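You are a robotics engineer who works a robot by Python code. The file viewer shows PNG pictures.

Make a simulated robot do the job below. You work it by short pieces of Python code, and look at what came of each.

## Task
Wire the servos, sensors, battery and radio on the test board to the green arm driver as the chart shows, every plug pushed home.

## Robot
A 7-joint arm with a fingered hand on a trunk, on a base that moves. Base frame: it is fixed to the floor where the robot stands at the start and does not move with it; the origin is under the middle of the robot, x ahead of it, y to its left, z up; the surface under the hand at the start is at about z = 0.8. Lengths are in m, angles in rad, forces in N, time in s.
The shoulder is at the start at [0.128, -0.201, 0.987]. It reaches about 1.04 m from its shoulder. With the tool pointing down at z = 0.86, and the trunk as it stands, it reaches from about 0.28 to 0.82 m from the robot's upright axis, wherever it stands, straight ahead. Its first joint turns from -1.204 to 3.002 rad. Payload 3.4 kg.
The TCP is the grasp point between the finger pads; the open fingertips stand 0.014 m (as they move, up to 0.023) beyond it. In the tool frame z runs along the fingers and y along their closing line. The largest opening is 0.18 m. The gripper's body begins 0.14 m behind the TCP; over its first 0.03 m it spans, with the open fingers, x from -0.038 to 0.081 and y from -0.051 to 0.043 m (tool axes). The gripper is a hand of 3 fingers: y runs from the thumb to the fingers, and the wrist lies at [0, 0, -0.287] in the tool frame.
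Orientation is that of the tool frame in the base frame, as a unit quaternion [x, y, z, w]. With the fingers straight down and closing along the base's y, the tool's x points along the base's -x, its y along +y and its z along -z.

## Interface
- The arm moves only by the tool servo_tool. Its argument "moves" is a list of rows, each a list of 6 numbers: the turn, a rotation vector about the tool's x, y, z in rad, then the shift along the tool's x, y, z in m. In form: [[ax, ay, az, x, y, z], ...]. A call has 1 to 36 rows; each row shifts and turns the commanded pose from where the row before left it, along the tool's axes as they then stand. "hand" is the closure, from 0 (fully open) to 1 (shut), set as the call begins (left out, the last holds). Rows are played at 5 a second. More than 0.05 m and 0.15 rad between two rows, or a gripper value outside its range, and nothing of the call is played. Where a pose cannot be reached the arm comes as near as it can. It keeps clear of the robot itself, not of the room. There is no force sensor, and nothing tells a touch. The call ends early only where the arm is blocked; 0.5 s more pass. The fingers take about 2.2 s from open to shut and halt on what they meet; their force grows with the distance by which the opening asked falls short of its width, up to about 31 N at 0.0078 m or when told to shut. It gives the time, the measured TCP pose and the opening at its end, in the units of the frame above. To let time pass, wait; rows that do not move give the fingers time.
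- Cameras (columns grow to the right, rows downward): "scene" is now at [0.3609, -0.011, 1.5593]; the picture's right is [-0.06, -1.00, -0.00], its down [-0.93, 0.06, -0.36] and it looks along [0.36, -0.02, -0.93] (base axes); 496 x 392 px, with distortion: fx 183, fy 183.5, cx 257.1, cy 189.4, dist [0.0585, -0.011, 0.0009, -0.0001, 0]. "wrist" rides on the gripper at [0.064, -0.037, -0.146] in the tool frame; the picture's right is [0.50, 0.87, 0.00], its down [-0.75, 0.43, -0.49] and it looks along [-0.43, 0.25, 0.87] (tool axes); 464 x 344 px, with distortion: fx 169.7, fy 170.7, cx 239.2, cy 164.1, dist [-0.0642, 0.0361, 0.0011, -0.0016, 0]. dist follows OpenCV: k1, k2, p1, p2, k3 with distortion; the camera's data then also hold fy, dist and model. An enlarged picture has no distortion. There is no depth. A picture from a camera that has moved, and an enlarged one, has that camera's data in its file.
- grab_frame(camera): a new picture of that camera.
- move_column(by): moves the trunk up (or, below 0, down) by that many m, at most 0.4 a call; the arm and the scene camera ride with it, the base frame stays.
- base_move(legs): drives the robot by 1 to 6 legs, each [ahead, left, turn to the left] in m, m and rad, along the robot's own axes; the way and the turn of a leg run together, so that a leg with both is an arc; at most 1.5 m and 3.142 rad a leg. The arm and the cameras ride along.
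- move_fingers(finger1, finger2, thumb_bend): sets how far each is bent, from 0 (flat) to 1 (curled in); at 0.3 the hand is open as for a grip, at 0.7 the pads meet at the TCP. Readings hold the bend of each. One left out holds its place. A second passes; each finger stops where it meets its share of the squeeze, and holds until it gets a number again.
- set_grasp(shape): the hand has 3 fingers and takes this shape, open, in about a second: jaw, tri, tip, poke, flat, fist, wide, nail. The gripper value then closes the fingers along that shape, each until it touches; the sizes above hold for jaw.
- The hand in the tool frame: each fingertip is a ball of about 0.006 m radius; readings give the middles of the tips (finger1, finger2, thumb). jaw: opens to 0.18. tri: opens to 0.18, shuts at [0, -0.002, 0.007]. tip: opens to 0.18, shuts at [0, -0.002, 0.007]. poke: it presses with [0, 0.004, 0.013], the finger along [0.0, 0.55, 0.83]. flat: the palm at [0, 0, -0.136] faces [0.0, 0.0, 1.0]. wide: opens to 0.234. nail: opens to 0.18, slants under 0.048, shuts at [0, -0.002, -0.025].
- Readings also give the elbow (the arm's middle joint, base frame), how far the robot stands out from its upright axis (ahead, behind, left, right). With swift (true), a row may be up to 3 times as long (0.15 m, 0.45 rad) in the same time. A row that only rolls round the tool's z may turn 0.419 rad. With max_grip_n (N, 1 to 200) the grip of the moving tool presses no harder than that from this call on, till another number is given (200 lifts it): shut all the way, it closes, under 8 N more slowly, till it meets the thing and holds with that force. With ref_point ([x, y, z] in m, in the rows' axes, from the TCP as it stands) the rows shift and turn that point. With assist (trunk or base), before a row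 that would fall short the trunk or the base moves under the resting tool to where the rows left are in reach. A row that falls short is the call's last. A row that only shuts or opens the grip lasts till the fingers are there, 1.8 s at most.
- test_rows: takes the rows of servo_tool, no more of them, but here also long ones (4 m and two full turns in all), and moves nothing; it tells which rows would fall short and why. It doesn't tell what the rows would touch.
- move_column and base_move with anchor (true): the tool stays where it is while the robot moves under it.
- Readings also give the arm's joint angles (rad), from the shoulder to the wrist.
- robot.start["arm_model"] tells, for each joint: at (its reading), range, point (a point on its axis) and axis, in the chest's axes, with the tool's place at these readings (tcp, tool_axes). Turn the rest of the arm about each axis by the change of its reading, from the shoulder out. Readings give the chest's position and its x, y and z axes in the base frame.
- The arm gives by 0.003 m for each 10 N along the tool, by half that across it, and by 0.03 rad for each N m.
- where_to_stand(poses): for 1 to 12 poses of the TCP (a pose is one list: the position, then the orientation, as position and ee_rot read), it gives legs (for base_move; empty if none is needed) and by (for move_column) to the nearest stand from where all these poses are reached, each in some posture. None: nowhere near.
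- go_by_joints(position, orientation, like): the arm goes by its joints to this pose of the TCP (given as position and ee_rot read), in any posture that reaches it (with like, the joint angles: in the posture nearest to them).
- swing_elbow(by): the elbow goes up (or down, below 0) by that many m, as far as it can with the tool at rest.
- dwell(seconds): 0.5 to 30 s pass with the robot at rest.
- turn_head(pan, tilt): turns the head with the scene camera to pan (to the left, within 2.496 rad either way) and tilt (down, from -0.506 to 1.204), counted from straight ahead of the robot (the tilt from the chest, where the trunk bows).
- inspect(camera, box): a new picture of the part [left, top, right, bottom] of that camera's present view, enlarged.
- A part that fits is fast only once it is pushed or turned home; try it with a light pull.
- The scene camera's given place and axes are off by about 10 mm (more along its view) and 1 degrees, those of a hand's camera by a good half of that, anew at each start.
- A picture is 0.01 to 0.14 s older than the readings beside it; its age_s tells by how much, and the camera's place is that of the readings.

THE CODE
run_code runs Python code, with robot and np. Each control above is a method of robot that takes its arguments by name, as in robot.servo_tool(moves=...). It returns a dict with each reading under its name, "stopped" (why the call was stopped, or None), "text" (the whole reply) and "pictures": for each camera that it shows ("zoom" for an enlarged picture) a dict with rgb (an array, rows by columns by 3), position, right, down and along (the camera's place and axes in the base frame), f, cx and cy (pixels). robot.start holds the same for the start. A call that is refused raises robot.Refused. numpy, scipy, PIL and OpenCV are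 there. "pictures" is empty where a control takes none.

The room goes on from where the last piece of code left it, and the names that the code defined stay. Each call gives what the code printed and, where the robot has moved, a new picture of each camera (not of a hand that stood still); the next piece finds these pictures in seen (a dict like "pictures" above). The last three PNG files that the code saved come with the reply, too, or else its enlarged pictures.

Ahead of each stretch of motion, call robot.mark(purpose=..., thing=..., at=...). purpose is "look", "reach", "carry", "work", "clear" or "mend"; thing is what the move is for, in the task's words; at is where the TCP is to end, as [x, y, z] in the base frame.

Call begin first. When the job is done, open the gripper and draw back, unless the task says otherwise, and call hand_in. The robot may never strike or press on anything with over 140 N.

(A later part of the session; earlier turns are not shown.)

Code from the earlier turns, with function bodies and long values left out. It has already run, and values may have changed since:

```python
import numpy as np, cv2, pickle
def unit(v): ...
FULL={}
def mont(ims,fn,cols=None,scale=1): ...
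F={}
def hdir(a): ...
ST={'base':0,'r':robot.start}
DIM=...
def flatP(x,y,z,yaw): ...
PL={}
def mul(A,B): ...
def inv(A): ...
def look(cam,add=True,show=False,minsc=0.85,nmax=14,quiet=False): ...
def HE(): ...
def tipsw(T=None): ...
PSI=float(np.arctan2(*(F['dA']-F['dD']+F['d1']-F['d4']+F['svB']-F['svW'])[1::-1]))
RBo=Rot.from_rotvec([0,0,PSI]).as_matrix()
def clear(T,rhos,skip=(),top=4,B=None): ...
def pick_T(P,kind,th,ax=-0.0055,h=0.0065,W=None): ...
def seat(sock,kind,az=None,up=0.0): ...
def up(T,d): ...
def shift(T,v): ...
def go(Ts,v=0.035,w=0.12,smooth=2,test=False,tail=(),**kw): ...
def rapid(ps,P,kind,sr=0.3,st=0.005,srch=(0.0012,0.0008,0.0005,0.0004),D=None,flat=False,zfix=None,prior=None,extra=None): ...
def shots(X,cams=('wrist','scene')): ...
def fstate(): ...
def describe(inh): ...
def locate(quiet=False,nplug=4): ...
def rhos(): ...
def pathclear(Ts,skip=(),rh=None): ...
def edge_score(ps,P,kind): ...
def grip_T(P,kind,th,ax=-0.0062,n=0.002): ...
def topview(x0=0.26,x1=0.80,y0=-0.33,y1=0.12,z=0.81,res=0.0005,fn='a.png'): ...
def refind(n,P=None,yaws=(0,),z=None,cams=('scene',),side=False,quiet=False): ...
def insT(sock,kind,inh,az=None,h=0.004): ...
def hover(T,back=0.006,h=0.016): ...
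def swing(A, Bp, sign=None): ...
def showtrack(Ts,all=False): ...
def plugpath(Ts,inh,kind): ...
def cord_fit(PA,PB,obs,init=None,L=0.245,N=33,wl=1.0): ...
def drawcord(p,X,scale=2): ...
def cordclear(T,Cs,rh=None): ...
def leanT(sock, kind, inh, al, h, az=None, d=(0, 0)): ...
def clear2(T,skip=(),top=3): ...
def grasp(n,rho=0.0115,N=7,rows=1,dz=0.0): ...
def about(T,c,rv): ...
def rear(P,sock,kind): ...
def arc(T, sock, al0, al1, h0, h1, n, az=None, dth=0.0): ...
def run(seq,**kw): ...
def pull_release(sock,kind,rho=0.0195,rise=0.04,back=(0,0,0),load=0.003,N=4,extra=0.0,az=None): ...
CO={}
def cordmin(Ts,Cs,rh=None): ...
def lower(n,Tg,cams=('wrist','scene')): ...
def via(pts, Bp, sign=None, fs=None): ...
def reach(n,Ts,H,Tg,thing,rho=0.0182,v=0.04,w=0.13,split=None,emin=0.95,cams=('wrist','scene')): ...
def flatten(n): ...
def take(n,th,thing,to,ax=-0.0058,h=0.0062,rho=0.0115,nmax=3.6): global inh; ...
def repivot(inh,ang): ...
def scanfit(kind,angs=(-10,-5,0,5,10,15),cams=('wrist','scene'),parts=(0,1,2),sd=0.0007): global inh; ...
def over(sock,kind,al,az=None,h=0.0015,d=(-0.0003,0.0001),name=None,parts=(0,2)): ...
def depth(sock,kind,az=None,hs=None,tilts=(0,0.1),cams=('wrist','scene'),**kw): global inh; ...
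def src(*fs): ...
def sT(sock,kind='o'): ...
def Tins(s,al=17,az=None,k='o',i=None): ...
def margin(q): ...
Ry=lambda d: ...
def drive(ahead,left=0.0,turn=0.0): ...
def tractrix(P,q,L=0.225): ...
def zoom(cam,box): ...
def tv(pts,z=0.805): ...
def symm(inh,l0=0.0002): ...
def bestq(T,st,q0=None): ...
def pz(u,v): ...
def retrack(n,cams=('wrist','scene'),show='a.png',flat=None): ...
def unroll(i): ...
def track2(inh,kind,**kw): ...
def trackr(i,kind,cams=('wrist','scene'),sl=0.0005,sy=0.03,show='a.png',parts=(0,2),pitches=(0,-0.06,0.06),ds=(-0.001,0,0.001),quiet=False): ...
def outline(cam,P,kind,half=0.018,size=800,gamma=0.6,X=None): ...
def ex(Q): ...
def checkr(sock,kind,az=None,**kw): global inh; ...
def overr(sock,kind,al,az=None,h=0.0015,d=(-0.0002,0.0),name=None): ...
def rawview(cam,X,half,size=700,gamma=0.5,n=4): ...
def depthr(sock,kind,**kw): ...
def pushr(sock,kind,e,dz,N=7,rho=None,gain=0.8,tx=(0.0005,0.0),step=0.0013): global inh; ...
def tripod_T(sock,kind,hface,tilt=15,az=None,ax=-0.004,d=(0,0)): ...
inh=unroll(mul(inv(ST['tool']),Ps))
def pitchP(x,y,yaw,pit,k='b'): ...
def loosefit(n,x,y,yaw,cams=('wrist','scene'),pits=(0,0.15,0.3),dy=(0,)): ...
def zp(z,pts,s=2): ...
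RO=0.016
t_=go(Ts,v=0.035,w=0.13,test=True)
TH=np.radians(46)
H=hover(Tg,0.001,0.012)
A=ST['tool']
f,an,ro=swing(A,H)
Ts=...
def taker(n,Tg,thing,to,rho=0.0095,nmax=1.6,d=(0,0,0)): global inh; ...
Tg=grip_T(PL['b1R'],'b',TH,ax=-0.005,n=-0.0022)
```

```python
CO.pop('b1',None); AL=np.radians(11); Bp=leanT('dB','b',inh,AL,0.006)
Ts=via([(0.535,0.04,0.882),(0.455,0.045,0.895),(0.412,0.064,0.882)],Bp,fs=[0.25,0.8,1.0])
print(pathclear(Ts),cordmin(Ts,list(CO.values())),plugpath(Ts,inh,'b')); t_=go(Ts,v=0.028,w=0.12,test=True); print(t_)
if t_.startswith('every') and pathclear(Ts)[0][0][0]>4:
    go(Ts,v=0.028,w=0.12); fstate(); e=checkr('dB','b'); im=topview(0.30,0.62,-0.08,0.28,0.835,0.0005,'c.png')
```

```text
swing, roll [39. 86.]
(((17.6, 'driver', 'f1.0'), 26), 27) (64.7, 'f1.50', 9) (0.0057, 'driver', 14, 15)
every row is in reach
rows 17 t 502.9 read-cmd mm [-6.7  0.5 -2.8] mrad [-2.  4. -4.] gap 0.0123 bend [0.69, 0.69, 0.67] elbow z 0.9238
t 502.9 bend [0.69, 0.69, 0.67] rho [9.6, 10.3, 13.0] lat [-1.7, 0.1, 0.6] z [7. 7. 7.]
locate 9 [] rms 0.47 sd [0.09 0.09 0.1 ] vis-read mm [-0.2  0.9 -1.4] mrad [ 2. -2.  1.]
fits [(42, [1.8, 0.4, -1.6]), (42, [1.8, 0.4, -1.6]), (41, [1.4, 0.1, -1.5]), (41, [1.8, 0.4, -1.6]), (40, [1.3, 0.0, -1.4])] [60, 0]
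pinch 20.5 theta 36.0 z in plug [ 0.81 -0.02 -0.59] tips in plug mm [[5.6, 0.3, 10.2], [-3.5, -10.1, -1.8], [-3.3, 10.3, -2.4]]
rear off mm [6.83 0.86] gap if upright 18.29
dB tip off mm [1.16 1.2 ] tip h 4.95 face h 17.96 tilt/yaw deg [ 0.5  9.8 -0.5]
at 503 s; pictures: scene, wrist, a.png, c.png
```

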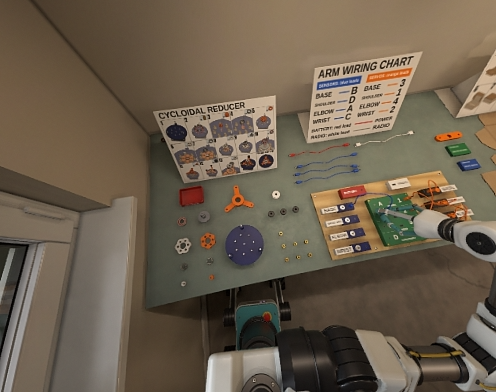

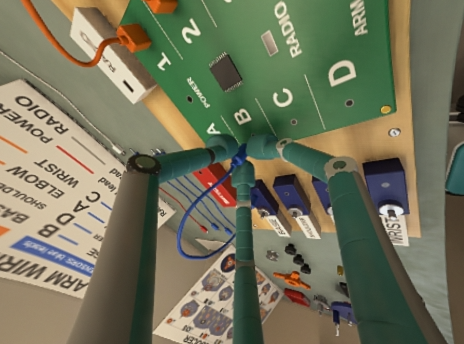

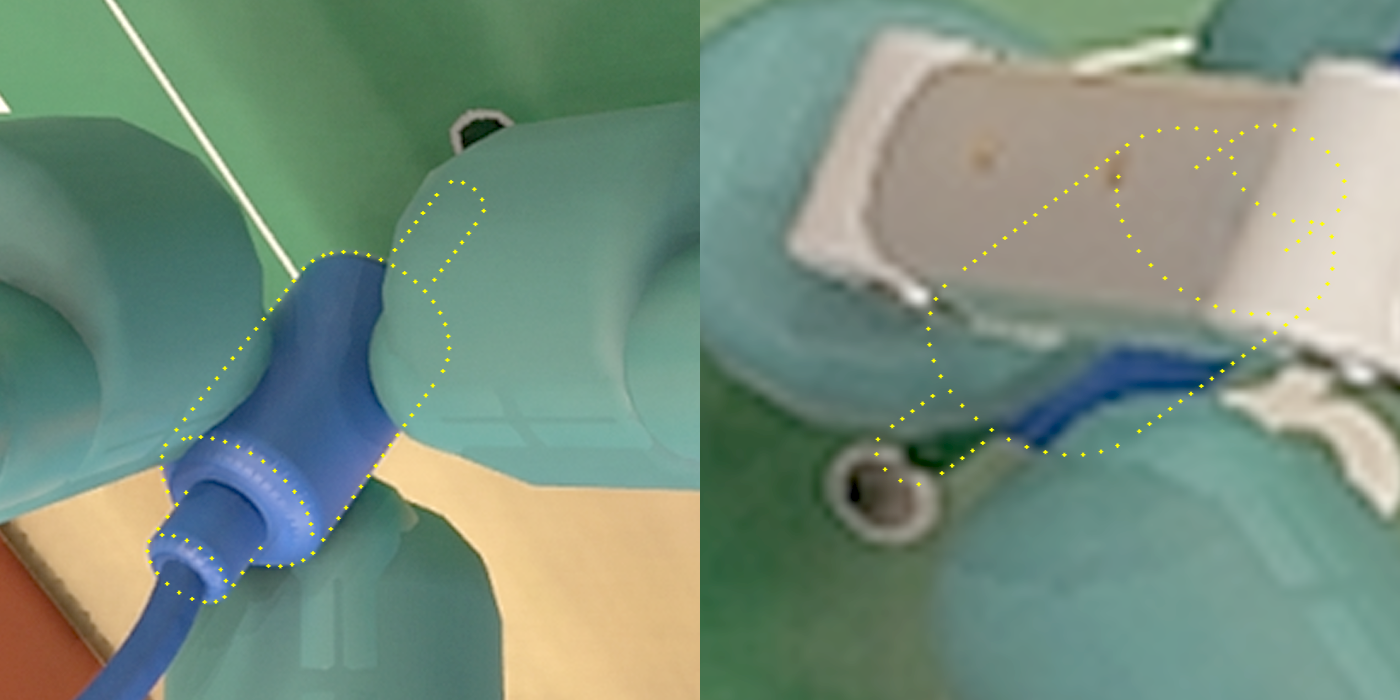

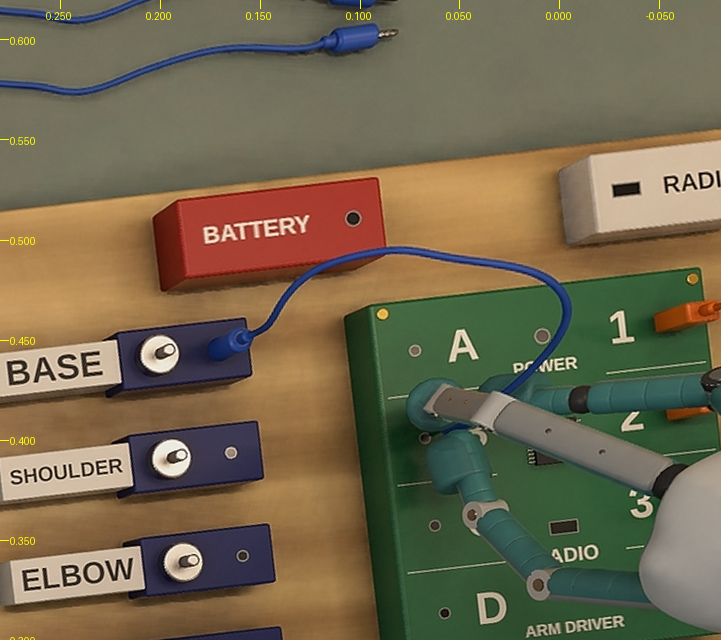

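```python
P=mul(ST['tool'],inh)
X=cord_fit(seat('snB','b'),P,[tv([(0.462,0.143),(0.483,0.122),(0.495,0.085),(0.49,0.04),(0.482,0.008),(0.465,-0.006),(0.445,0.004),(0.43,0.02)],0.835),(FULL['wrist'],[(222,172),(203,190),(186,215),(179,240),(186,256),(205,255),(225,243)])],init=[[0.45,0.165,0.90],[0.458,0.13,0.945],[0.445,0.08,0.945],[0.425,0.066,0.915]])
print(X[::2].round(3)); mont([drawcord(FULL['wrist'],X,2)],'a.png')
```

```text
[[0.446 0.169 0.858]
 [0.448 0.169 0.873]
 [0.452 0.169 0.887]
 [0.457 0.168 0.901]
 [0.461 0.163 0.914]
 [0.463 0.155 0.926]
 [0.462 0.144 0.935]
 [0.459 0.131 0.943]
 [0.455 0.118 0.948]
 [0.45  0.104 0.949]
 [0.445 0.091 0.947]
 [0.438 0.08  0.94 ]
 [0.432 0.071 0.93 ]
 [0.426 0.067 0.918]
 [0.42  0.065 0.904]
 [0.414 0.066 0.891]
 [0.409 0.069 0.878]]
at 503 s; pictures: a.png
```

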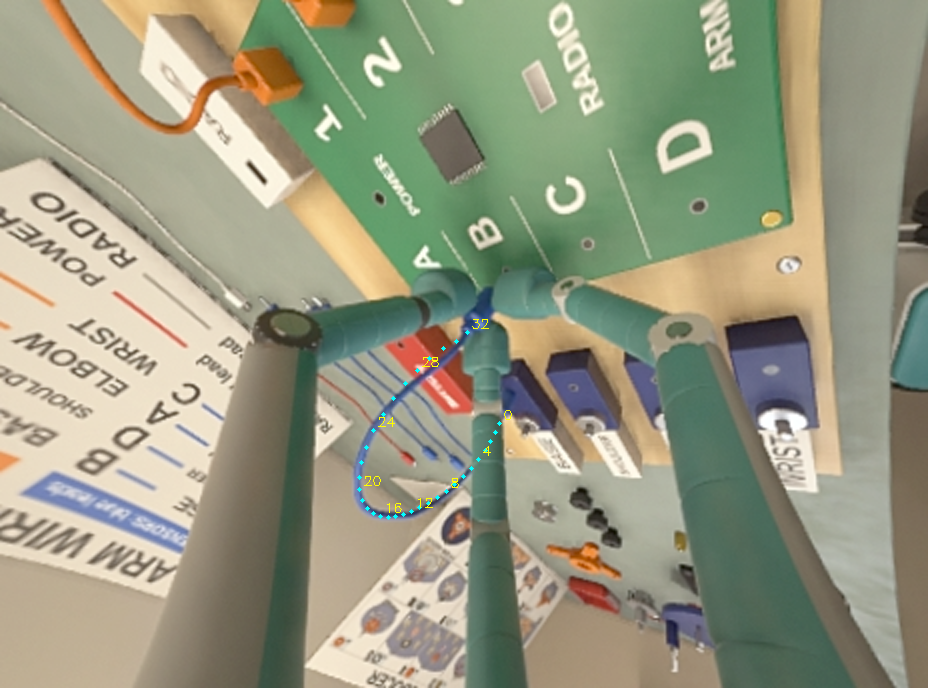

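```python
AZ=PSI+np.radians(25)
def overr(sock,kind,al,az=None,h=0.0015,d=(-0.0002,0.0),name=None,w=0.04):
    T1=leanT(sock,kind,inh,al,h,az,d); robot.mark(purpose='work',thing='push plug into '+(name or sock),at=[float(x) for x in insT(sock,kind,inh,az,h=0)[0]])
    go([up(T1,0.002),T1],v=0.004,w=w,smooth=1); fstate(); e=checkr(sock,kind,az); print(clear2(ST['tool'])); return e
e=overr('dB','b',AL,az=AZ,h=0.002,name='driver jack B',w=0.11)
```

```text
rows 7 t 504.8 read-cmd mm [-6.5  1.9 -3.8] mrad [-3.  2. -4.] gap 0.0123 bend [0.69, 0.69, 0.67] elbow z 0.9326
t 504.8 bend [0.69, 0.69, 0.67] rho [9.6, 10.3, 13.0] lat [-1.7, 0.1, 0.6] z [7. 7. 7.]
locate 7 [] rms 0.76 sd [0.13 0.08 0.11] vis-read mm [ 0.2  0.1 -0.5] mrad [ 0. -1. -0.]
fits [(59, [-0.0, -0.0, 0.4]), (58, [0.0, 0.0, 0.4]), (58, [0.0, 0.0, 0.4]), (57, [0.0, -0.0, 0.4]), (57, [-0.1, -0.0, 0.4])] [60, 27]
pinch 20.5 theta 35.1 z in plug [ 0.82 -0.01 -0.57] tips in plug mm [[5.8, 0.1, 9.9], [-3.0, -10.4, -2.3], [-3.0, 10.1, -2.9]]
rear off mm [5.91 2.69] gap if upright 15.5
dB tip off mm [0.49 0.5 ] tip h 2.22 face h 15.21 tilt/yaw deg [-3.8  9.4 -0.1]
[(15.4, 'driver', 'f1.0'), (21.8, 'driver', 'f2.0'), (21.9, 'driver', 'th.0')]
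at 505 s; pictures: scene, wrist, a.png
```

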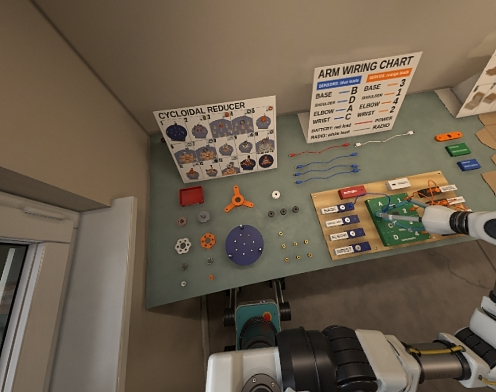

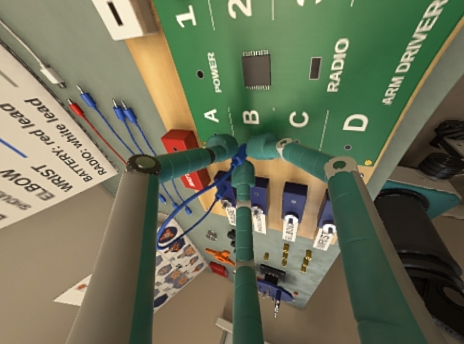

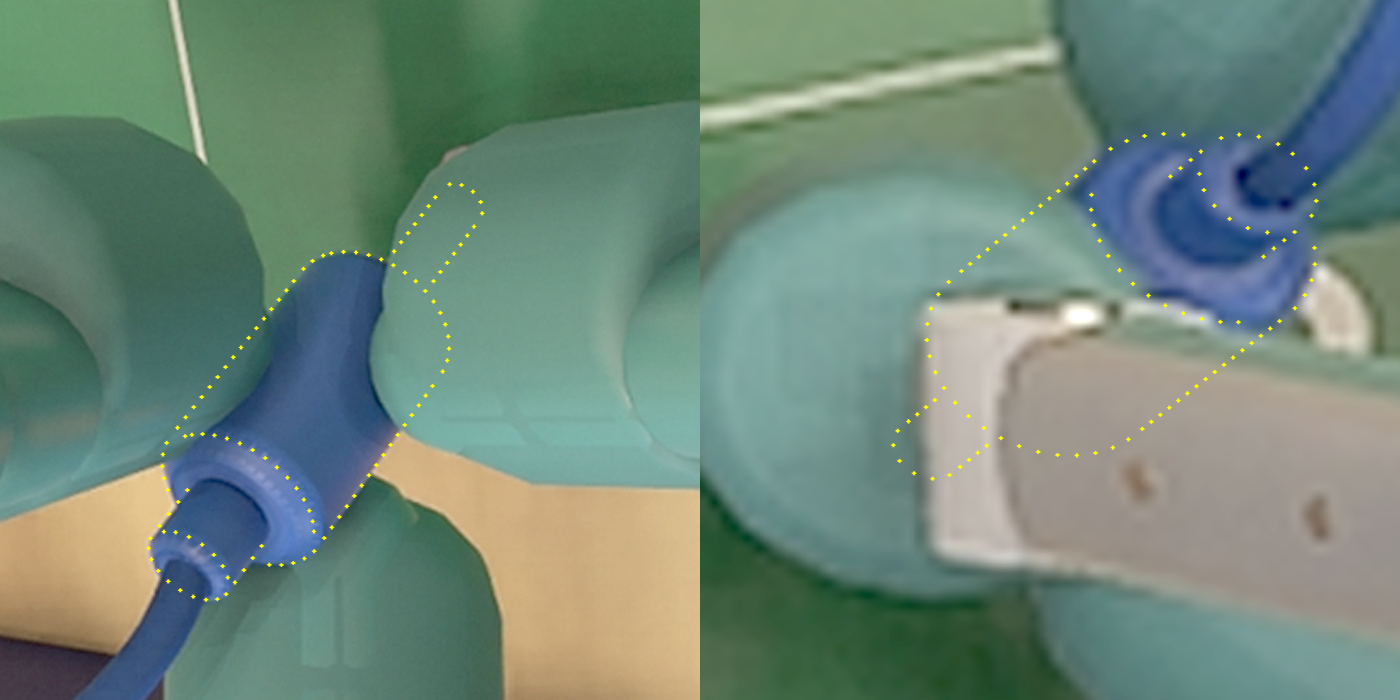

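```python
def enterr(sock,kind,al,az=None,tilt_end=29,hin=-0.0024,hend=-0.004,n=8,aend=0.0):
    u=RBo.T@hdir(PSI if az is None else az)
    seq=[leanT(sock,kind,inh,al,h,az,d=u[:2]*x) for h,x in ((0.001,-0.0003),(-0.0002,-0.0003),(hin*0.55,-0.0001),(hin,0.0))]
    dth=max(0,np.arccos(-seq[-1][1][2,2])-np.radians(tilt_end)); seq+=arc(seq[-1],sock,al,np.radians(aend),hin,hend,n,az,dth)
    run(seq); fstate(); return depthr(sock,kind,az=az)
Ps,h,e=enterr('dB','b',AL,AZ,tilt_end=17,n=6); Z0=ST['err'][0][2]
```

```text
rows 10 t 507.3 read-cmd mm [-7.   0.4 -2.4] mrad [-3.  4.  2.] gap 0.0124 bend [0.69, 0.68, 0.67] elbow z 0.9539
t 507.3 bend [0.69, 0.68, 0.67] rho [7.9, 10.3, 12.8] lat [-0.9, 0.1, -1.1] z [5.4 7.  7. ]
locate 6 ['batT', 'snlE', 'snlB'] rms 0.47 sd [0.13 0.09 0.09] vis-read mm [ 0.   0.9 -1.5] mrad [ 1. -0. -2.]
dB face h mm 10.93 off [0.38 0.4 ] tilt/yaw [ 2.5 -4.5 18.3] [53, 17] [40, 40, 37, 32, 30]
rear off mm [-1.77 -1.32] gap if upright 10.93
theta 11.9 z in plug [ 0.98  0.   -0.21] tips in plug mm [[0.4, -0.8, 10.7], [-0.7, -10.5, -2.6], [-1.2, 9.0, -4.6]]
[(13.8, 'driver', 'f1.0'), (16.2, 'driver', 'th.0'), (16.3, 'driver', 'f2.0')]
at 507 s; pictures: scene, wrist, a.png
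```

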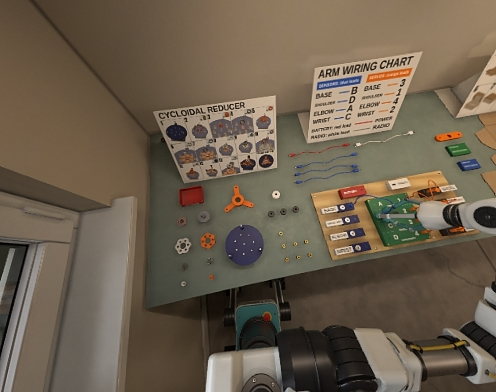

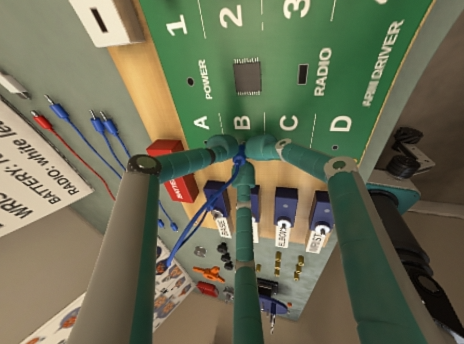

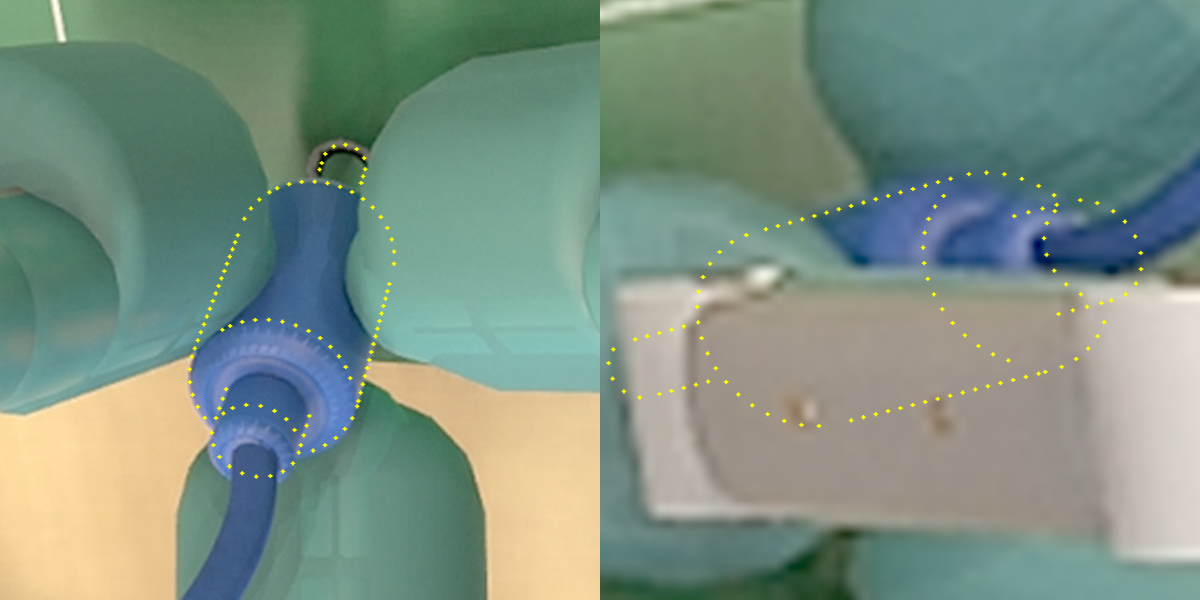

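```python
Ps,h,e=pushr('dB','b',e,0.008,N=16,rho=0.0068,gain=0.7,tx=(0.0004,0.0002))
```

```text
rows 8 t 509.4 read-cmd mm [-6.2  0.1 -1.5] mrad [-3.  4.  1.] gap 0.0147 bend [0.71, 0.69, 0.66] elbow z 0.9539
t 509.4 bend [0.71, 0.69, 0.66] rho [6.1, 9.4, 11.3] lat [-1.4, -0.8, -0.5] z [4.1 6.3 5. ]
arm gives 0.9
locate 6 ['batT', 'snlE', 'snlB'] rms 0.39 sd [0.12 0.08 0.08] vis-read mm [-0.4  0.7 -0.1] mrad [0. 1. 1.]
dB face h mm 4.08 off [ 4.12 -1.65] tilt/yaw [-11.4  -7.   -0.3] [44, 17] [33, 29, 28, 27, 26]
rear off mm [1.19 3.11] gap if upright 3.77
theta 20.8 z in plug [ 0.93 -0.24 -0.26] tips in plug mm [[-2.0, 0.8, 11.2], [-5.0, -8.6, 0.9], [-2.3, 9.3, -0.7]]
[(9.9, 'driver', 'f1.0'), (11.1, 'driver', 'f2.0'), (12.3, 'driver', 'th.0')]
at 509 s; pictures: scene, wrist, a.png
```

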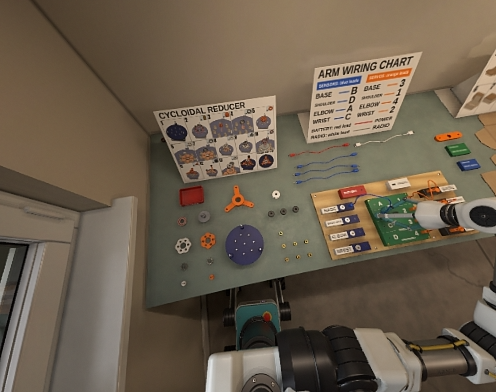

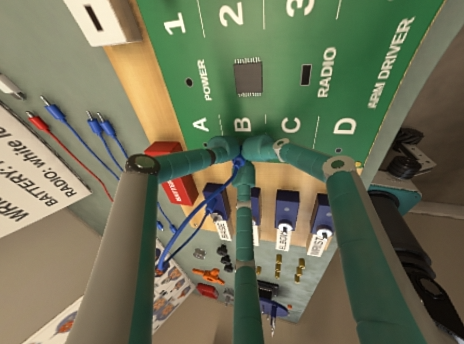

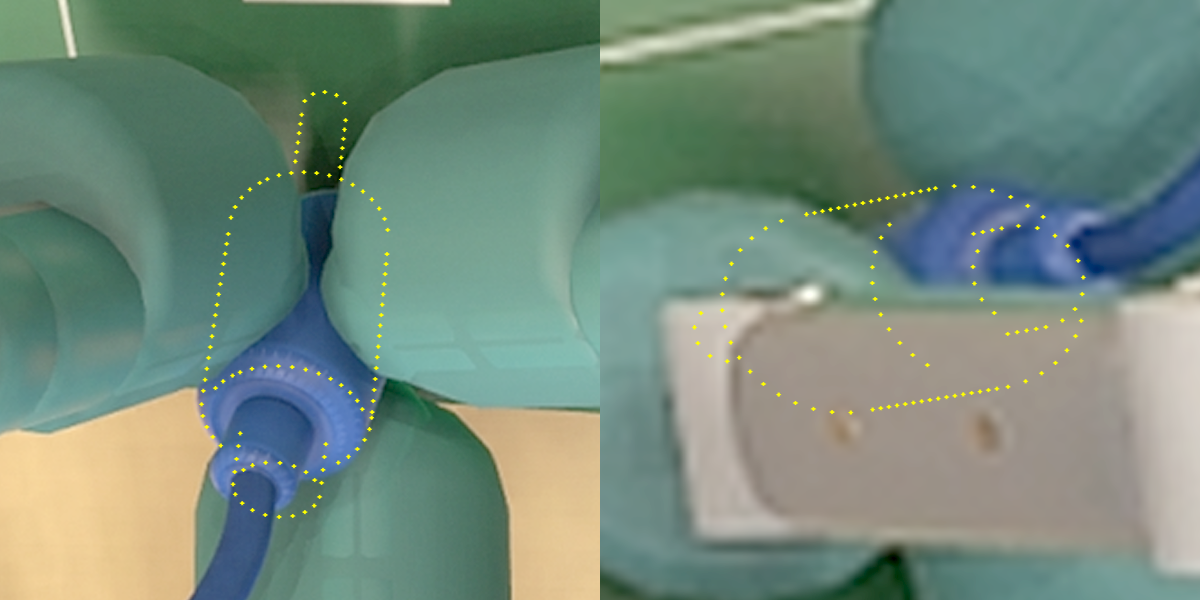

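```python
def depthr(sock,kind,az=None,ang=None,hs=None):
    global inh
    locate(); look('scene',add=False,quiet=True); P=mul(ST['tool'],inh); D=DIM[kind]; h0=(P[0]+P[1][:,0]*D['L']/2-F[sock])[2]; ST['parts']=(0,2)
    az=np.arctan2(-P[1][1,2],-P[1][0,2]); S0=seat(sock,kind,az,max(h0,0)); ps=shots(S0[0],('wrist','scene')); out=[]
    for p in ps: p.pop('occ',None)
    def ex(Q):
        a=Q[1][:,0]; c=Q[0]+a*(F[sock][2]-Q[0][2])/a[2]; dep=D['tl']-(Q[0]+a*D['L']/2-F[sock])[2]; sa=ang or float(np.interp(dep,[0.002,0.006],[0.08,0.02]))
        return np.r_[np.repeat((c-F[sock])[:2]/0.0003/4,16),np.repeat(a[:2]/sa/4,16)]
    for h in (hs if hs is not None else np.clip(h0+np.array([-0.001,0.0005,0.002,0.0035]),-0.001,D['tl'])):
        for t in [np.zeros(3)]+([hdir(a)*0.06 for a in np.arange(4)*np.pi/2] if h>D['tl']-0.006 else []):
            S=about(seat(sock,kind,az,h),F[sock],t); Pc,info,E=rapid(ps,S,kind,extra=ex,srch=(0.0012,0.0008,0.0005,0.0004),st=0.01); out.append((edge_score(ps,Pc,kind),Pc,info,E))
    out.sort(key=lambda a:-a[0]); sc,Ps,info,E=out[0]; fh=lambda Q:(Q[0]+Q[1][:,0]*D['L']/2-F[sock])[2]; h=fh(Ps); a=Ps[1][:,0]
    print(sock,'face h',round(h*1e3,2),'expected',round(h0*1e3,1),'tilt',np.degrees(-a@RBo)[:2].round(1),info['n'],[(round(o[0]),round(fh(o[1])*1e3,1)) for o in out[:6]])
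    e=rear(Ps,sock,kind); inh=unroll(mul(inv(ST['tool']),Ps)); describe(inh); print(clear2(ST['tool']))
    mont([outline('wrist',Ps,kind,0.022,600,X=Ps[0]+Ps[1][:,0]*0.002),outline('scene',Ps,kind,0.018,600,X=Ps[0])],'a.png'); return Ps,h,e
Ps,h,e=depthr('dB','b',hs=np.arange(0.001,0.008,0.0012))
```

```text
locate 6 ['batT', 'snlE', 'snlB'] rms 0.39 sd [0.12 0.08 0.08] vis-read mm [-0.4  0.7 -0.1] mrad [0. 1. 1.]
dB face h 6.95 expected 4.1 tilt [0.8 0.1] [48, 15] [(32, np.float64(7.0)), (30, np.float64(1.5)), (30, np.float64(7.1)), (27, np.float64(2.0)), (27, np.float64(1.8)), (25, np.float64(3.7))]
rear off mm [ 0.53 -0.02] gap if upright 6.96
theta 17.6 z in plug [ 0.95 -0.01 -0.3 ] tips in plug mm [[1.4, 0.2, 8.9], [0.3, -9.8, -1.4], [-1.3, 8.3, -3.0]]
[(9.9, 'driver', 'f1.0'), (11.1, 'driver', 'f2.0'), (12.3, 'driver', 'th.0')]
at 509 s; pictures: a.png
```

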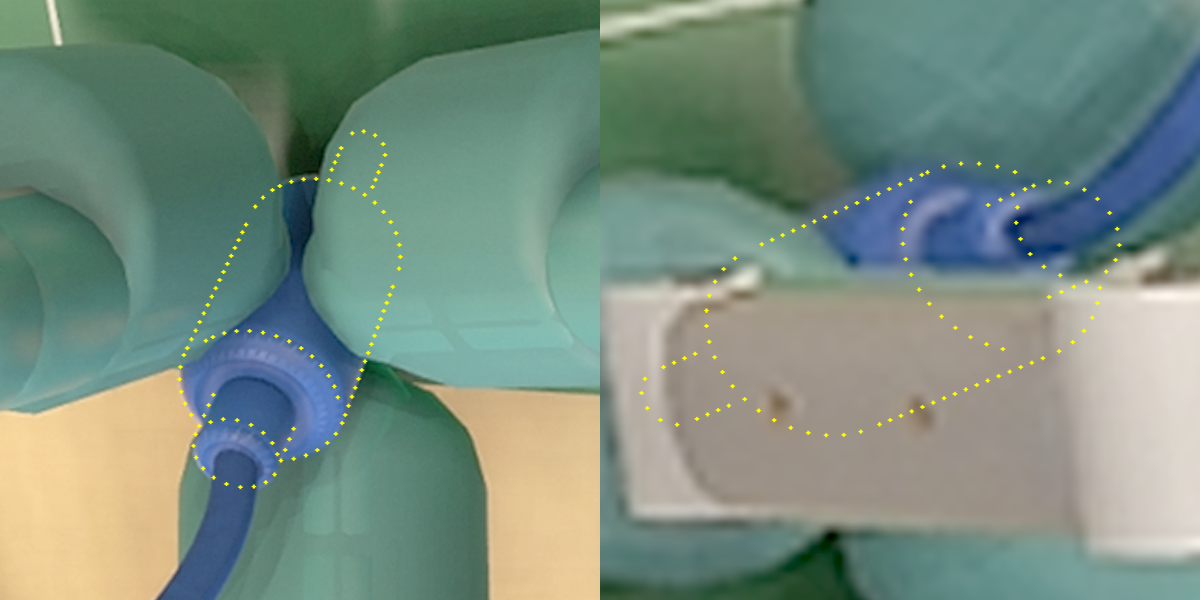

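```python
inh=(inh[0]+unit(inh[0]-HE()[0])*0.002,inh[1])
Ps,h,e=pushr('dB','b',np.array([0.0004,0.0002,0]),0.0075,N=16,tx=(0.0004,0.0002))
```

```text
rows 7 t 511.4 read-cmd mm [-6.6  0.2 -0.4] mrad [-5.  2.  3.] gap 0.0145 bend [0.71, 0.69, 0.66] elbow z 0.9499
t 511.4 bend [0.71, 0.69, 0.66] rho [6.1, 9.4, 13.2] lat [-1.4, -0.8, 0.1] z [4.1 6.3 5.9]
arm gives 2.0
locate 5 ['batT', 'snlE', 'snlB'] rms 0.25 sd [0.12 0.09 0.1 ] vis-read mm [-0.6  0.6 -0.2] mrad [ 0. -0. -1.]
dB face h -0.28 expected -1.1 tilt [0.6 1.2] [45, 18] [(41, np.float64(-0.3)), (40, np.float64(-0.2)), (38, np.float64(0.5)), (21, np.float64(1.6))]
rear off mm [0.53 0.32] gap if upright -0.27
theta 17.9 z in plug [ 0.95 -0.03 -0.31] tips in plug mm [[0.7, 0.0, 9.5], [-0.6, -9.9, -0.7], [-1.1, 10.2, -3.0]]
[(3.4, 'driver', 'f1.0'), (4.5, 'driver', 'f2.0'), (5.2, 'driver', 'th.0')]
at 511 s; pictures: scene, wrist, a.png
```

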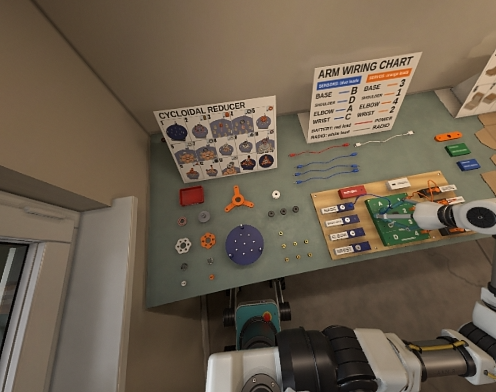

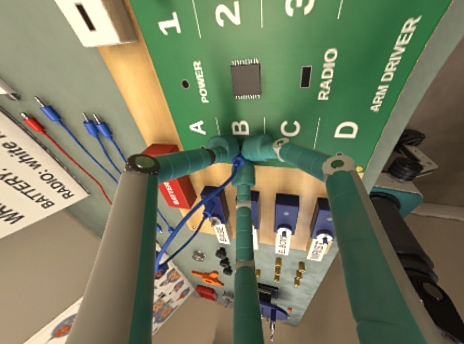

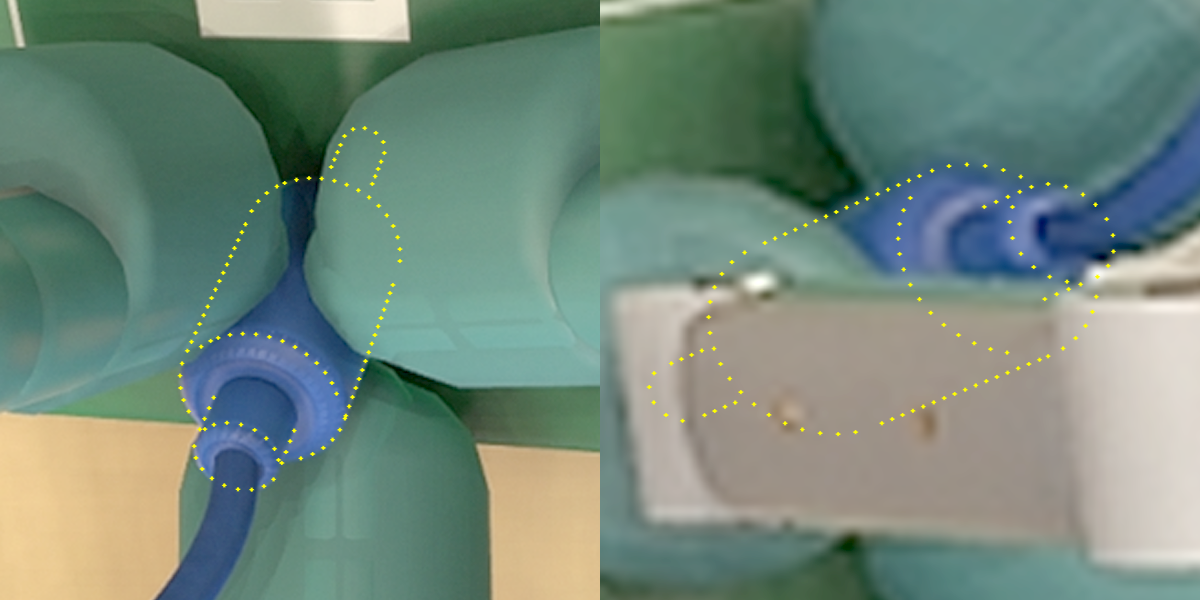

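```python
z0=ST['err'][0][2]; A=ST['tool']; run([up(A,-0.0013),up(A,-0.0026)]); g=ST['err'][0][2]-z0; print('extra give',round(g*1e3,1)); locate()
if g>0.0014:
    Ps,h=pull_release('dB','b',rho=0.0145,rise=0.048,back=-hdir(AZ)*0.016,load=0.0048,az=AZ)
    mont([outline('wrist',Ps,'b',0.018,600),outline('scene',Ps,'b',0.018,600)],'a.png'); im=topview(0.30,0.72,-0.08,0.38,0.835,0.0005,'c.png')
```

```text
rows 2 t 512.5 read-cmd mm [-6.6  0.1  1.7] mrad [-6.  0.  0.] gap 0.0151 bend [0.71, 0.69, 0.66] elbow z 0.9499
extra give 2.1
locate 5 ['batT', 'snlE', 'snlB'] rms 0.25 sd [0.12 0.09 0.1 ] vis-read mm [-0.6  0.7 -0.2] mrad [1. 0. 2.]
rows 4 t 513.9 read-cmd mm [-6.5 -0.1 -2.3] mrad [-3.  4.  2.] gap 0.0134 bend [0.69, 0.69, 0.66] elbow z 0.9502
t 513.9 bend [0.69, 0.69, 0.66] rho [9.3, 10.6, 12.1] lat [-1.8, 0.2, -0.3] z [5.7 7.  7.4]
rows 7 t 516.0 read-cmd mm [-6.7  1.2 -3.8] mrad [-3.  4.  2.] gap 0.0188 bend [0.66, 0.66, 0.65] elbow z 0.9643
locate 8 [] rms 0.66 sd [0.16 0.15 0.13] vis-read mm [ 0.2  0.9 -0.1] mrad [ 1.  1. -2.]
dB seated: face h mm -0.79 off [ 0.07 -0.01] tilt/yaw [-0.9  0.6 -1.5] [112] scores [(90, np.float64(-0.8)), (89, np.float64(-0.8)), (78, np.float64(-1.3))]
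dB seated: face h mm -0.91 off [0.09 0.  ] tilt/yaw [-1.   0.5 -1.6] [113, 115] scores [(191, np.float64(-0.9)), (190, np.float64(-0.9)), (189, np.float64(-0.9))]
at 516 s; pictures: scene, wrist, a.png, c.png
```

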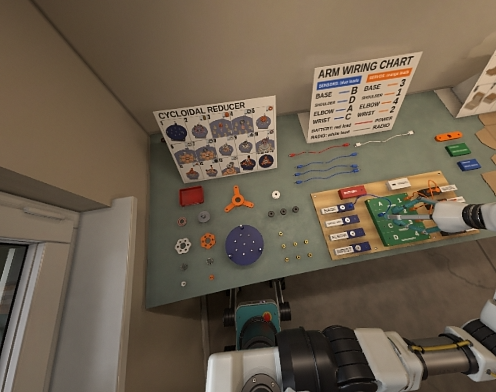

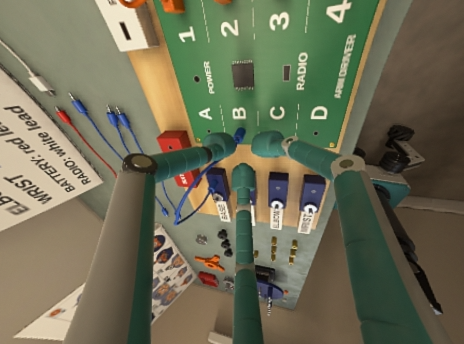

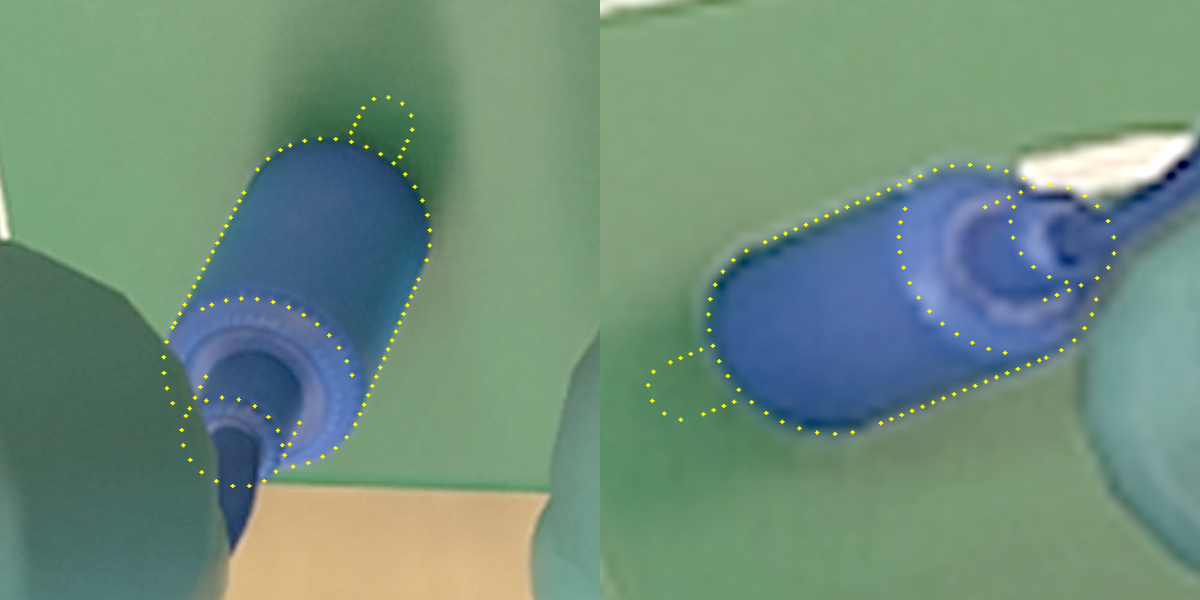

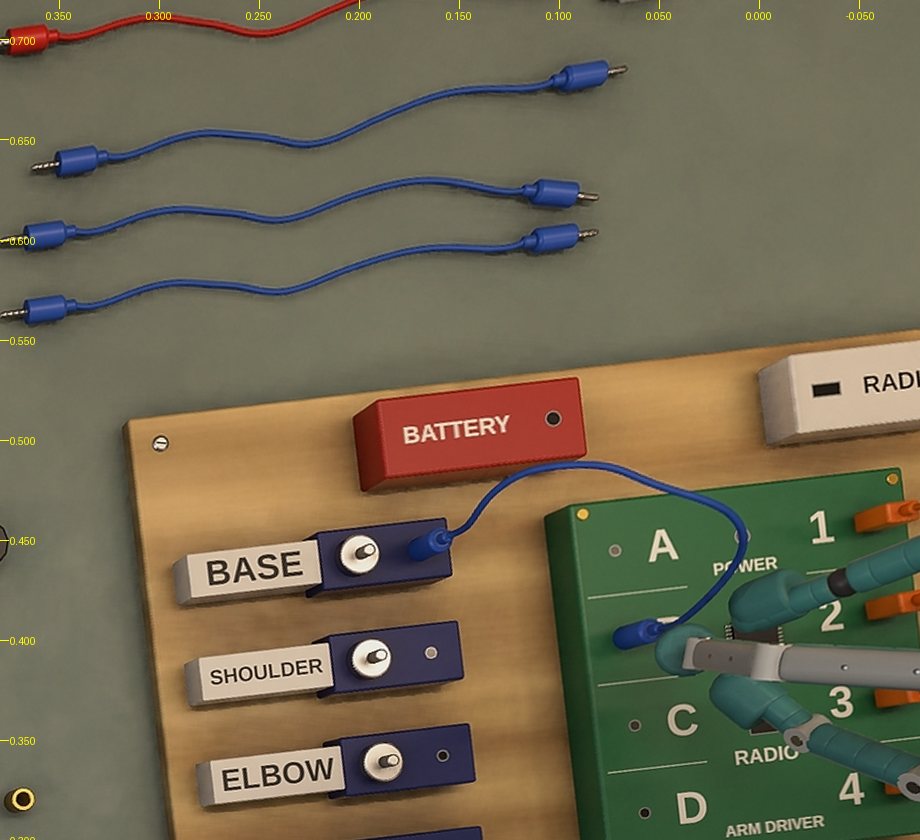

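```python
CO['b1']=cord_fit(seat('snB','b'),seat('dB','b'),[tv([(0.46,0.143),(0.478,0.123),(0.488,0.09),(0.478,0.048),(0.467,0.02),(0.448,0.007),(0.425,0.02),(0.411,0.036)],0.835),(FULL['wrist'],[(205,165),(192,186),(180,206),(176,220),(182,222),(196,212),(208,198)])],init=[[0.45,0.165,0.90],[0.455,0.13,0.94],[0.44,0.08,0.935],[0.415,0.066,0.90]])
print(CO['b1'][::4].round(3)); mont([drawcord(FULL['wrist'],CO['b1'],2)],'b.png')
ims=[]
for n in('b2L','b2R','b3R'): ims+=refind(n)
P=PL['b2L']; PL['b2L']=flatP(*P[0],1.70)
RO=0.016; TH=np.radians(52); Tg=pick_T(PL['b2L'],'b',TH,ax=-0.006,h=0.0060); H=hover(Tg,0.002,0.011); print(clear(Tg,[RO]*3))
A=ST['tool']; f,an,ro=swing(A,H); print(np.degrees([an,ro]))
Ts=[(np.array([0.355,0.085,0.925]),f(0.1)),(np.array([0.375,0.20,0.945]),f(0.4)),(np.array([0.49,0.305,0.92]),f(0.8)),(H[0]+[-0.006,-0.006,0.03],f(0.99)),H]
print(pathclear(Ts,rh=[RO]*3),cordmin(Ts,list(CO.values()),[RO]*3)); t_=go(Ts,v=0.04,w=0.13,test=True); print(t_); showtrack(Ts,True)
```

```text
[[0.446 0.169 0.858]
 [0.45  0.17  0.887]
 [0.457 0.162 0.914]
 [0.455 0.141 0.933]
 [0.445 0.114 0.938]
 [0.432 0.088 0.933]
 [0.422 0.069 0.914]
 [0.409 0.065 0.888]
 [0.401 0.067 0.86 ]]
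b2L [0.5775 0.3501 0.8064] 1.74 [171] 125 0.73
b2R [0.6147 0.0852 0.806 ] -1.422 [177] 123 1.12
b3R [0.6381 0.0848 0.806 ] -1.699 [178] 147 0.75
[(-0.2, 'table', 'f2.0'), (0.5, 'b3L', 'f2.48'), (2.1, 'b2L', 'th.0'), (27.6, 'board', 'th.50')]
[ 33.1696 118.9208]
(((3.1, 'b2L', 'f2.0'), 48), 49) (10.5, 'th.0', 0)
every row is in reach
[-0.33  1.43  1.37  1.71 -1.36  2.01  0.84] 4.9 elbow [ 0.028 -0.011  0.966] wrist [0.296 0.023 1.199]
[-0.31  1.58  1.23  1.79 -1.1   1.87  1.7 ] 0.0 elbow [ 0.068 -0.01   1.008] wrist [0.342 0.097 1.211]
[-0.35  1.96  0.81  1.58 -0.74  1.48  2.37] 0.0 elbow [0.164 0.027 1.1  ] wrist [0.494 0.152 1.163]
[-0.52  2.22  0.59  1.35 -0.4   1.33  2.46] 0.0 elbow [0.246 0.079 1.125] wrist [0.594 0.163 1.084]
[-0.55  2.25  0.55  1.36 -0.36  1.27  2.43] 0.0 elbow [0.256 0.085 1.121] wrist [0.601 0.168 1.053]
max ik err mm 4.9
at 516 s; pictures: scene, wrist, b.png
```

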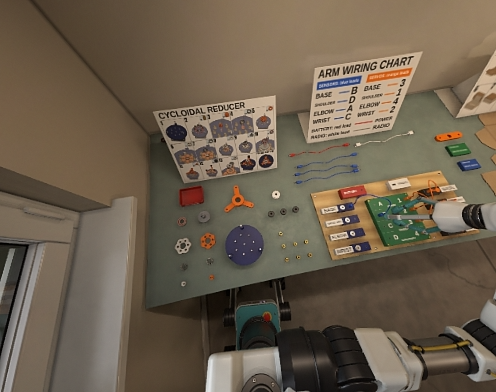

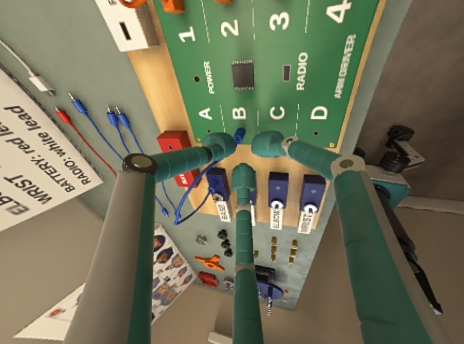

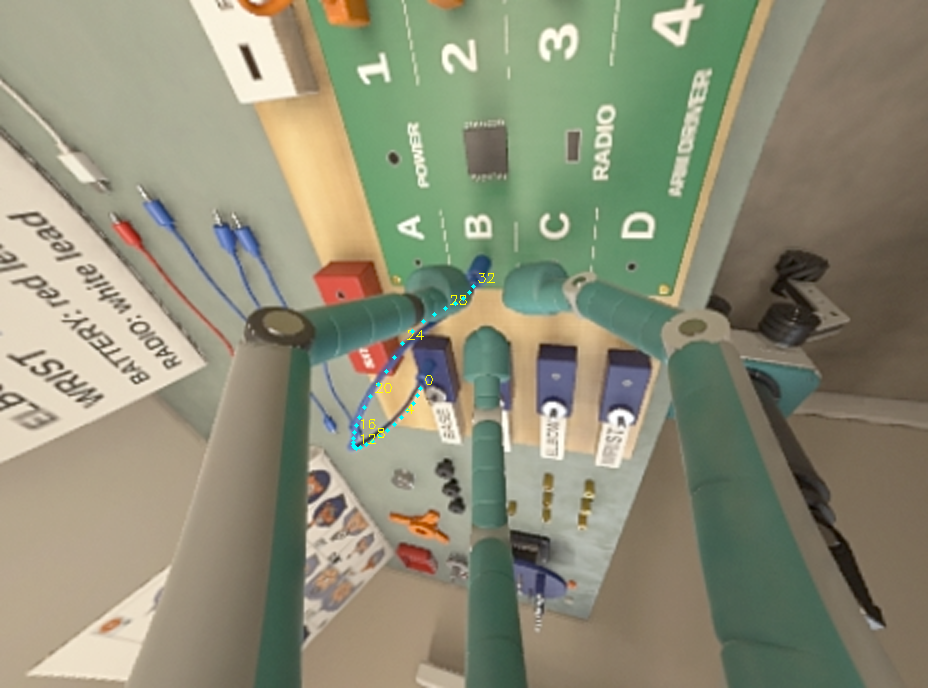

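```python
Ts[0]=(Ts[0][0],Ry(7)@Ts[0][1]); Ts[1]=(Ts[1][0],Ry(5)@Ts[1][1]); t_=go(Ts,v=0.04,w=0.13,test=True); print(t_,cordmin(Ts,list(CO.values()),[RO]*3))
if t_.startswith('every'): reach('b2L',Ts,H,Tg,'blue SHOULDER lead, first plug',rho=RO,v=0.04,split=10,emin=0.98)
```

```text
every row is in reach (10.5, 'th.0', 0)
rows 10 t 518.5 read-cmd mm [-6.8  0.9 -3.2] mrad [-7.  6. -4.] gap 0.0217 bend [0.65, 0.65, 0.65] elbow z 1.029
elbow [0.0939, -0.0029, 1.029]
rows 10 t 521.1 read-cmd mm [-4.7  0.1 -5.4] mrad [-4.  5.  2.] gap 0.0217 bend [0.65, 0.65, 0.65] elbow z 1.0621
locate 0 ['b4L', 'r1L'] rms 0.22 sd [1.   0.84 1.42] vis-read mm [-0.1  2.1 -0.5] mrad [-4.  2. -1.]
tool-aim mm [ 1.71  0.2  -1.96] mrad [-13.   7.  -0.]
t 521.1 bend [0.65, 0.65, 0.65] rho [17.0, 17.1, 16.4] lat [-0.6, 1.1, 0.4] z [6.3 7.  7.8]
b2L moved [ 0.  -0.3  0.4] yaw 1.712 pitch 0.6 roll 0.0 [124, 90] 160
tips in plug mm [[10.8, -1.3, 23.4], [-10.2, -15.8, 6.9], [-8.0, 12.9, 7.5]]
at 521 s; pictures: scene, wrist, a.png
```

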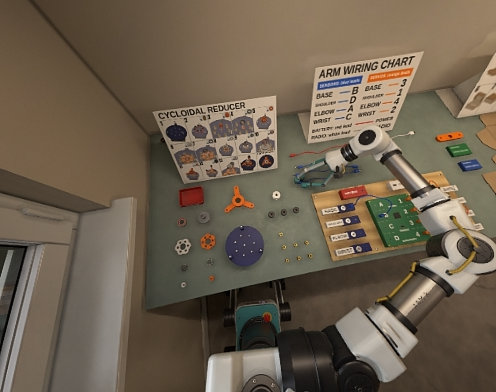

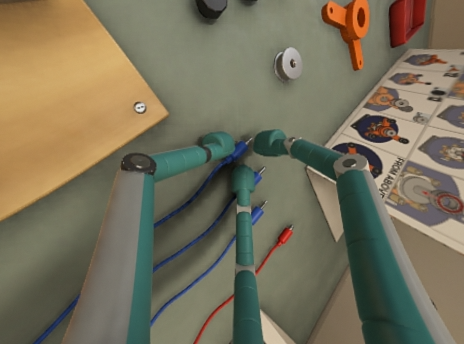

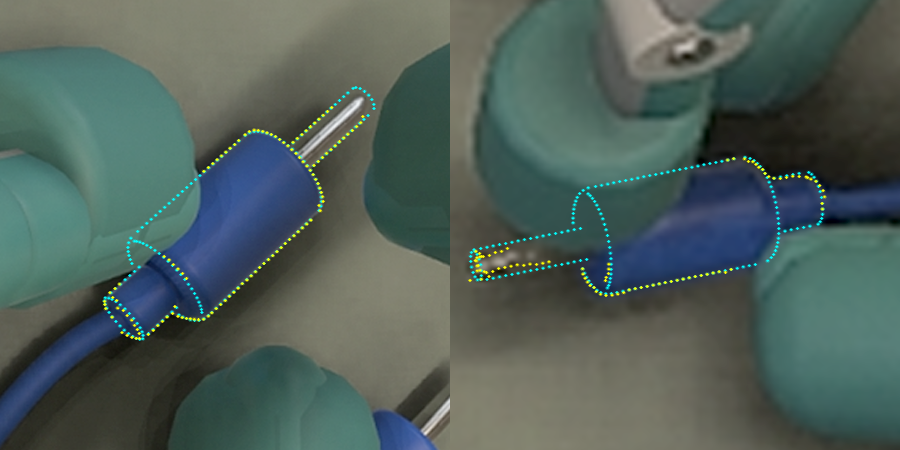

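```python
def taker(n,Tg,thing,to,rho=0.0095,nmax=1.6,d=(0,0,0),dz=-0.0005):
    global inh
    k=n[0]; q=lower(n,Tg)
    if q[1:,2].mean()<nmax and -9.5<q[1:,0].min() and abs(q[1,1]+q[2,1])<3.2:
        inh=grasp(n,rho=rho,dz=dz); dd=np.linalg.norm(tipsw()[1]-tipsw()[2])*1e3-DIM[k]['W']*1e3
        if 5.5<dd<10.8:
            robot.mark(purpose='carry',thing=thing,at=[float(x) for x in insT(to,k,inh)[0]]); go([shift(up(ST['tool'],0.03),d)],v=0.009,w=0.06); fstate()
            locate(); look('scene',add=False,quiet=True); inh=trackr(inh,k,sl=0.0003,sy=0.03,pitches=(0,-0.06,0.06,0.12,-0.12)); tp=tipsw(); print('pinch',round(np.linalg.norm(tp[1]-tp[2])*1e3,1),end=' '); describe(inh); return True
    print('NOT TAKEN'); return False
flatten('b2L'); Tg=pick_T(PL['b2L'],'b',TH,ax=-0.0058,h=0.0050)
ok=taker('b2L',Tg,'blue SHOULDER lead, first plug','snS',dz=-0.0012)
```

```text
rows 4 t 522.2 read-cmd mm [-5.7  0.2 -3. ] mrad [-9.  1. -4.] gap 0.0221 bend [0.65, 0.65, 0.65] elbow z 1.0586
locate 0 ['b2L', 'b4L', 'r1L'] rms 0.17 sd [0.45 0.7  0.83] vis-read mm [ 1.1  1.7 -0.7] mrad [0. 1. 2.]
tool-aim mm [ 0.23 -0.33  2.23] mrad [-1. -5. -2.]
t 522.2 bend [0.65, 0.65, 0.65] rho [17.0, 16.3, 15.6] lat [-0.6, 0.3, 0.4] z [6.3 6.4 7. ]
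b2L moved [ 0.5 -0.1 -0.3] yaw 1.687 pitch -2.5 roll 0.0 [139, 47] 141
tips in plug mm [[11.4, 1.1, 17.1], [-7.6, -13.9, 0.6], [-7.0, 13.8, 0.6]]
tips over table [22.5  6.9  6.9]
rows 1 t 522.9 read-cmd mm [-6.2 -0.6 -3.1] mrad [-7.  6. -5.] gap 0.0131 bend [0.68, 0.67, 0.67] elbow z 1.0586
t 522.9 bend [0.68, 0.67, 0.67] rho [10.5, 12.3, 12.2] lat [1.1, -0.9, 0.5] z [6.7 6.8 7.5]
locate 0 ['b4L', 'r1L'] rms 0.15 sd [1.04 0.84 1.41] vis-read mm [0.6 2.7 0.4] mrad [-1. -2.  3.]
pinch dist 21.9 tips h [18.   8.2  7.4]
inh [36, 33] scores [(39, np.float64(0.6)), (37, np.float64(-0.5)), (36, np.float64(0.0)), (35, np.float64(0.0)), (35, np.float64(-0.6)), (34, np.float64(-0.7))] moved mm [ 1.  -0.1 -0.2] deg [-0.5 -5.1  2.7]
theta 54.6 z in plug [ 0.58 -0.02 -0.81] tips in plug mm [[7.2, 0.1, 11.9], [-5.9, -9.5, 2.7], [-5.2, 12.4, 1.9]]
lowest mm -0.6
rows 6 t 525.4 read-cmd mm [-5.7 -0.4 -4.8] mrad [-4.  6. -3.] gap 0.0123 bend [0.7, 0.68, 0.67] elbow z 1.0709
t 525.4 bend [0.7, 0.68, 0.67] rho [5.3, 11.8, 10.6] lat [0.3, 0.1, -0.2] z [4.8 6.8 5.6]
locate 0 ['r1L'] rms 0.06 sd [1.99 1.29 1.76] vis-read mm [-0.2  1.7  0.2] mrad [-2. -3. -0.]
fits [(35, [-0.1, -0.1, -4.7]), (34, [-0.1, -0.1, -4.6]), (33, [-0.2, -0.1, -4.6]), (33, [0.0, -0.1, -4.6]), (28, [-1.6, -0.1, -0.6])] [39, 11]
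pinch 19.3 theta 45.2 z in plug [ 0.7   0.01 -0.71] tips in plug mm [[-0.0, -0.1, 11.5], [-6.4, -10.1, 2.1], [-7.3, 9.1, 3.3]]
at 525 s; pictures: scene, wrist, a.png
```

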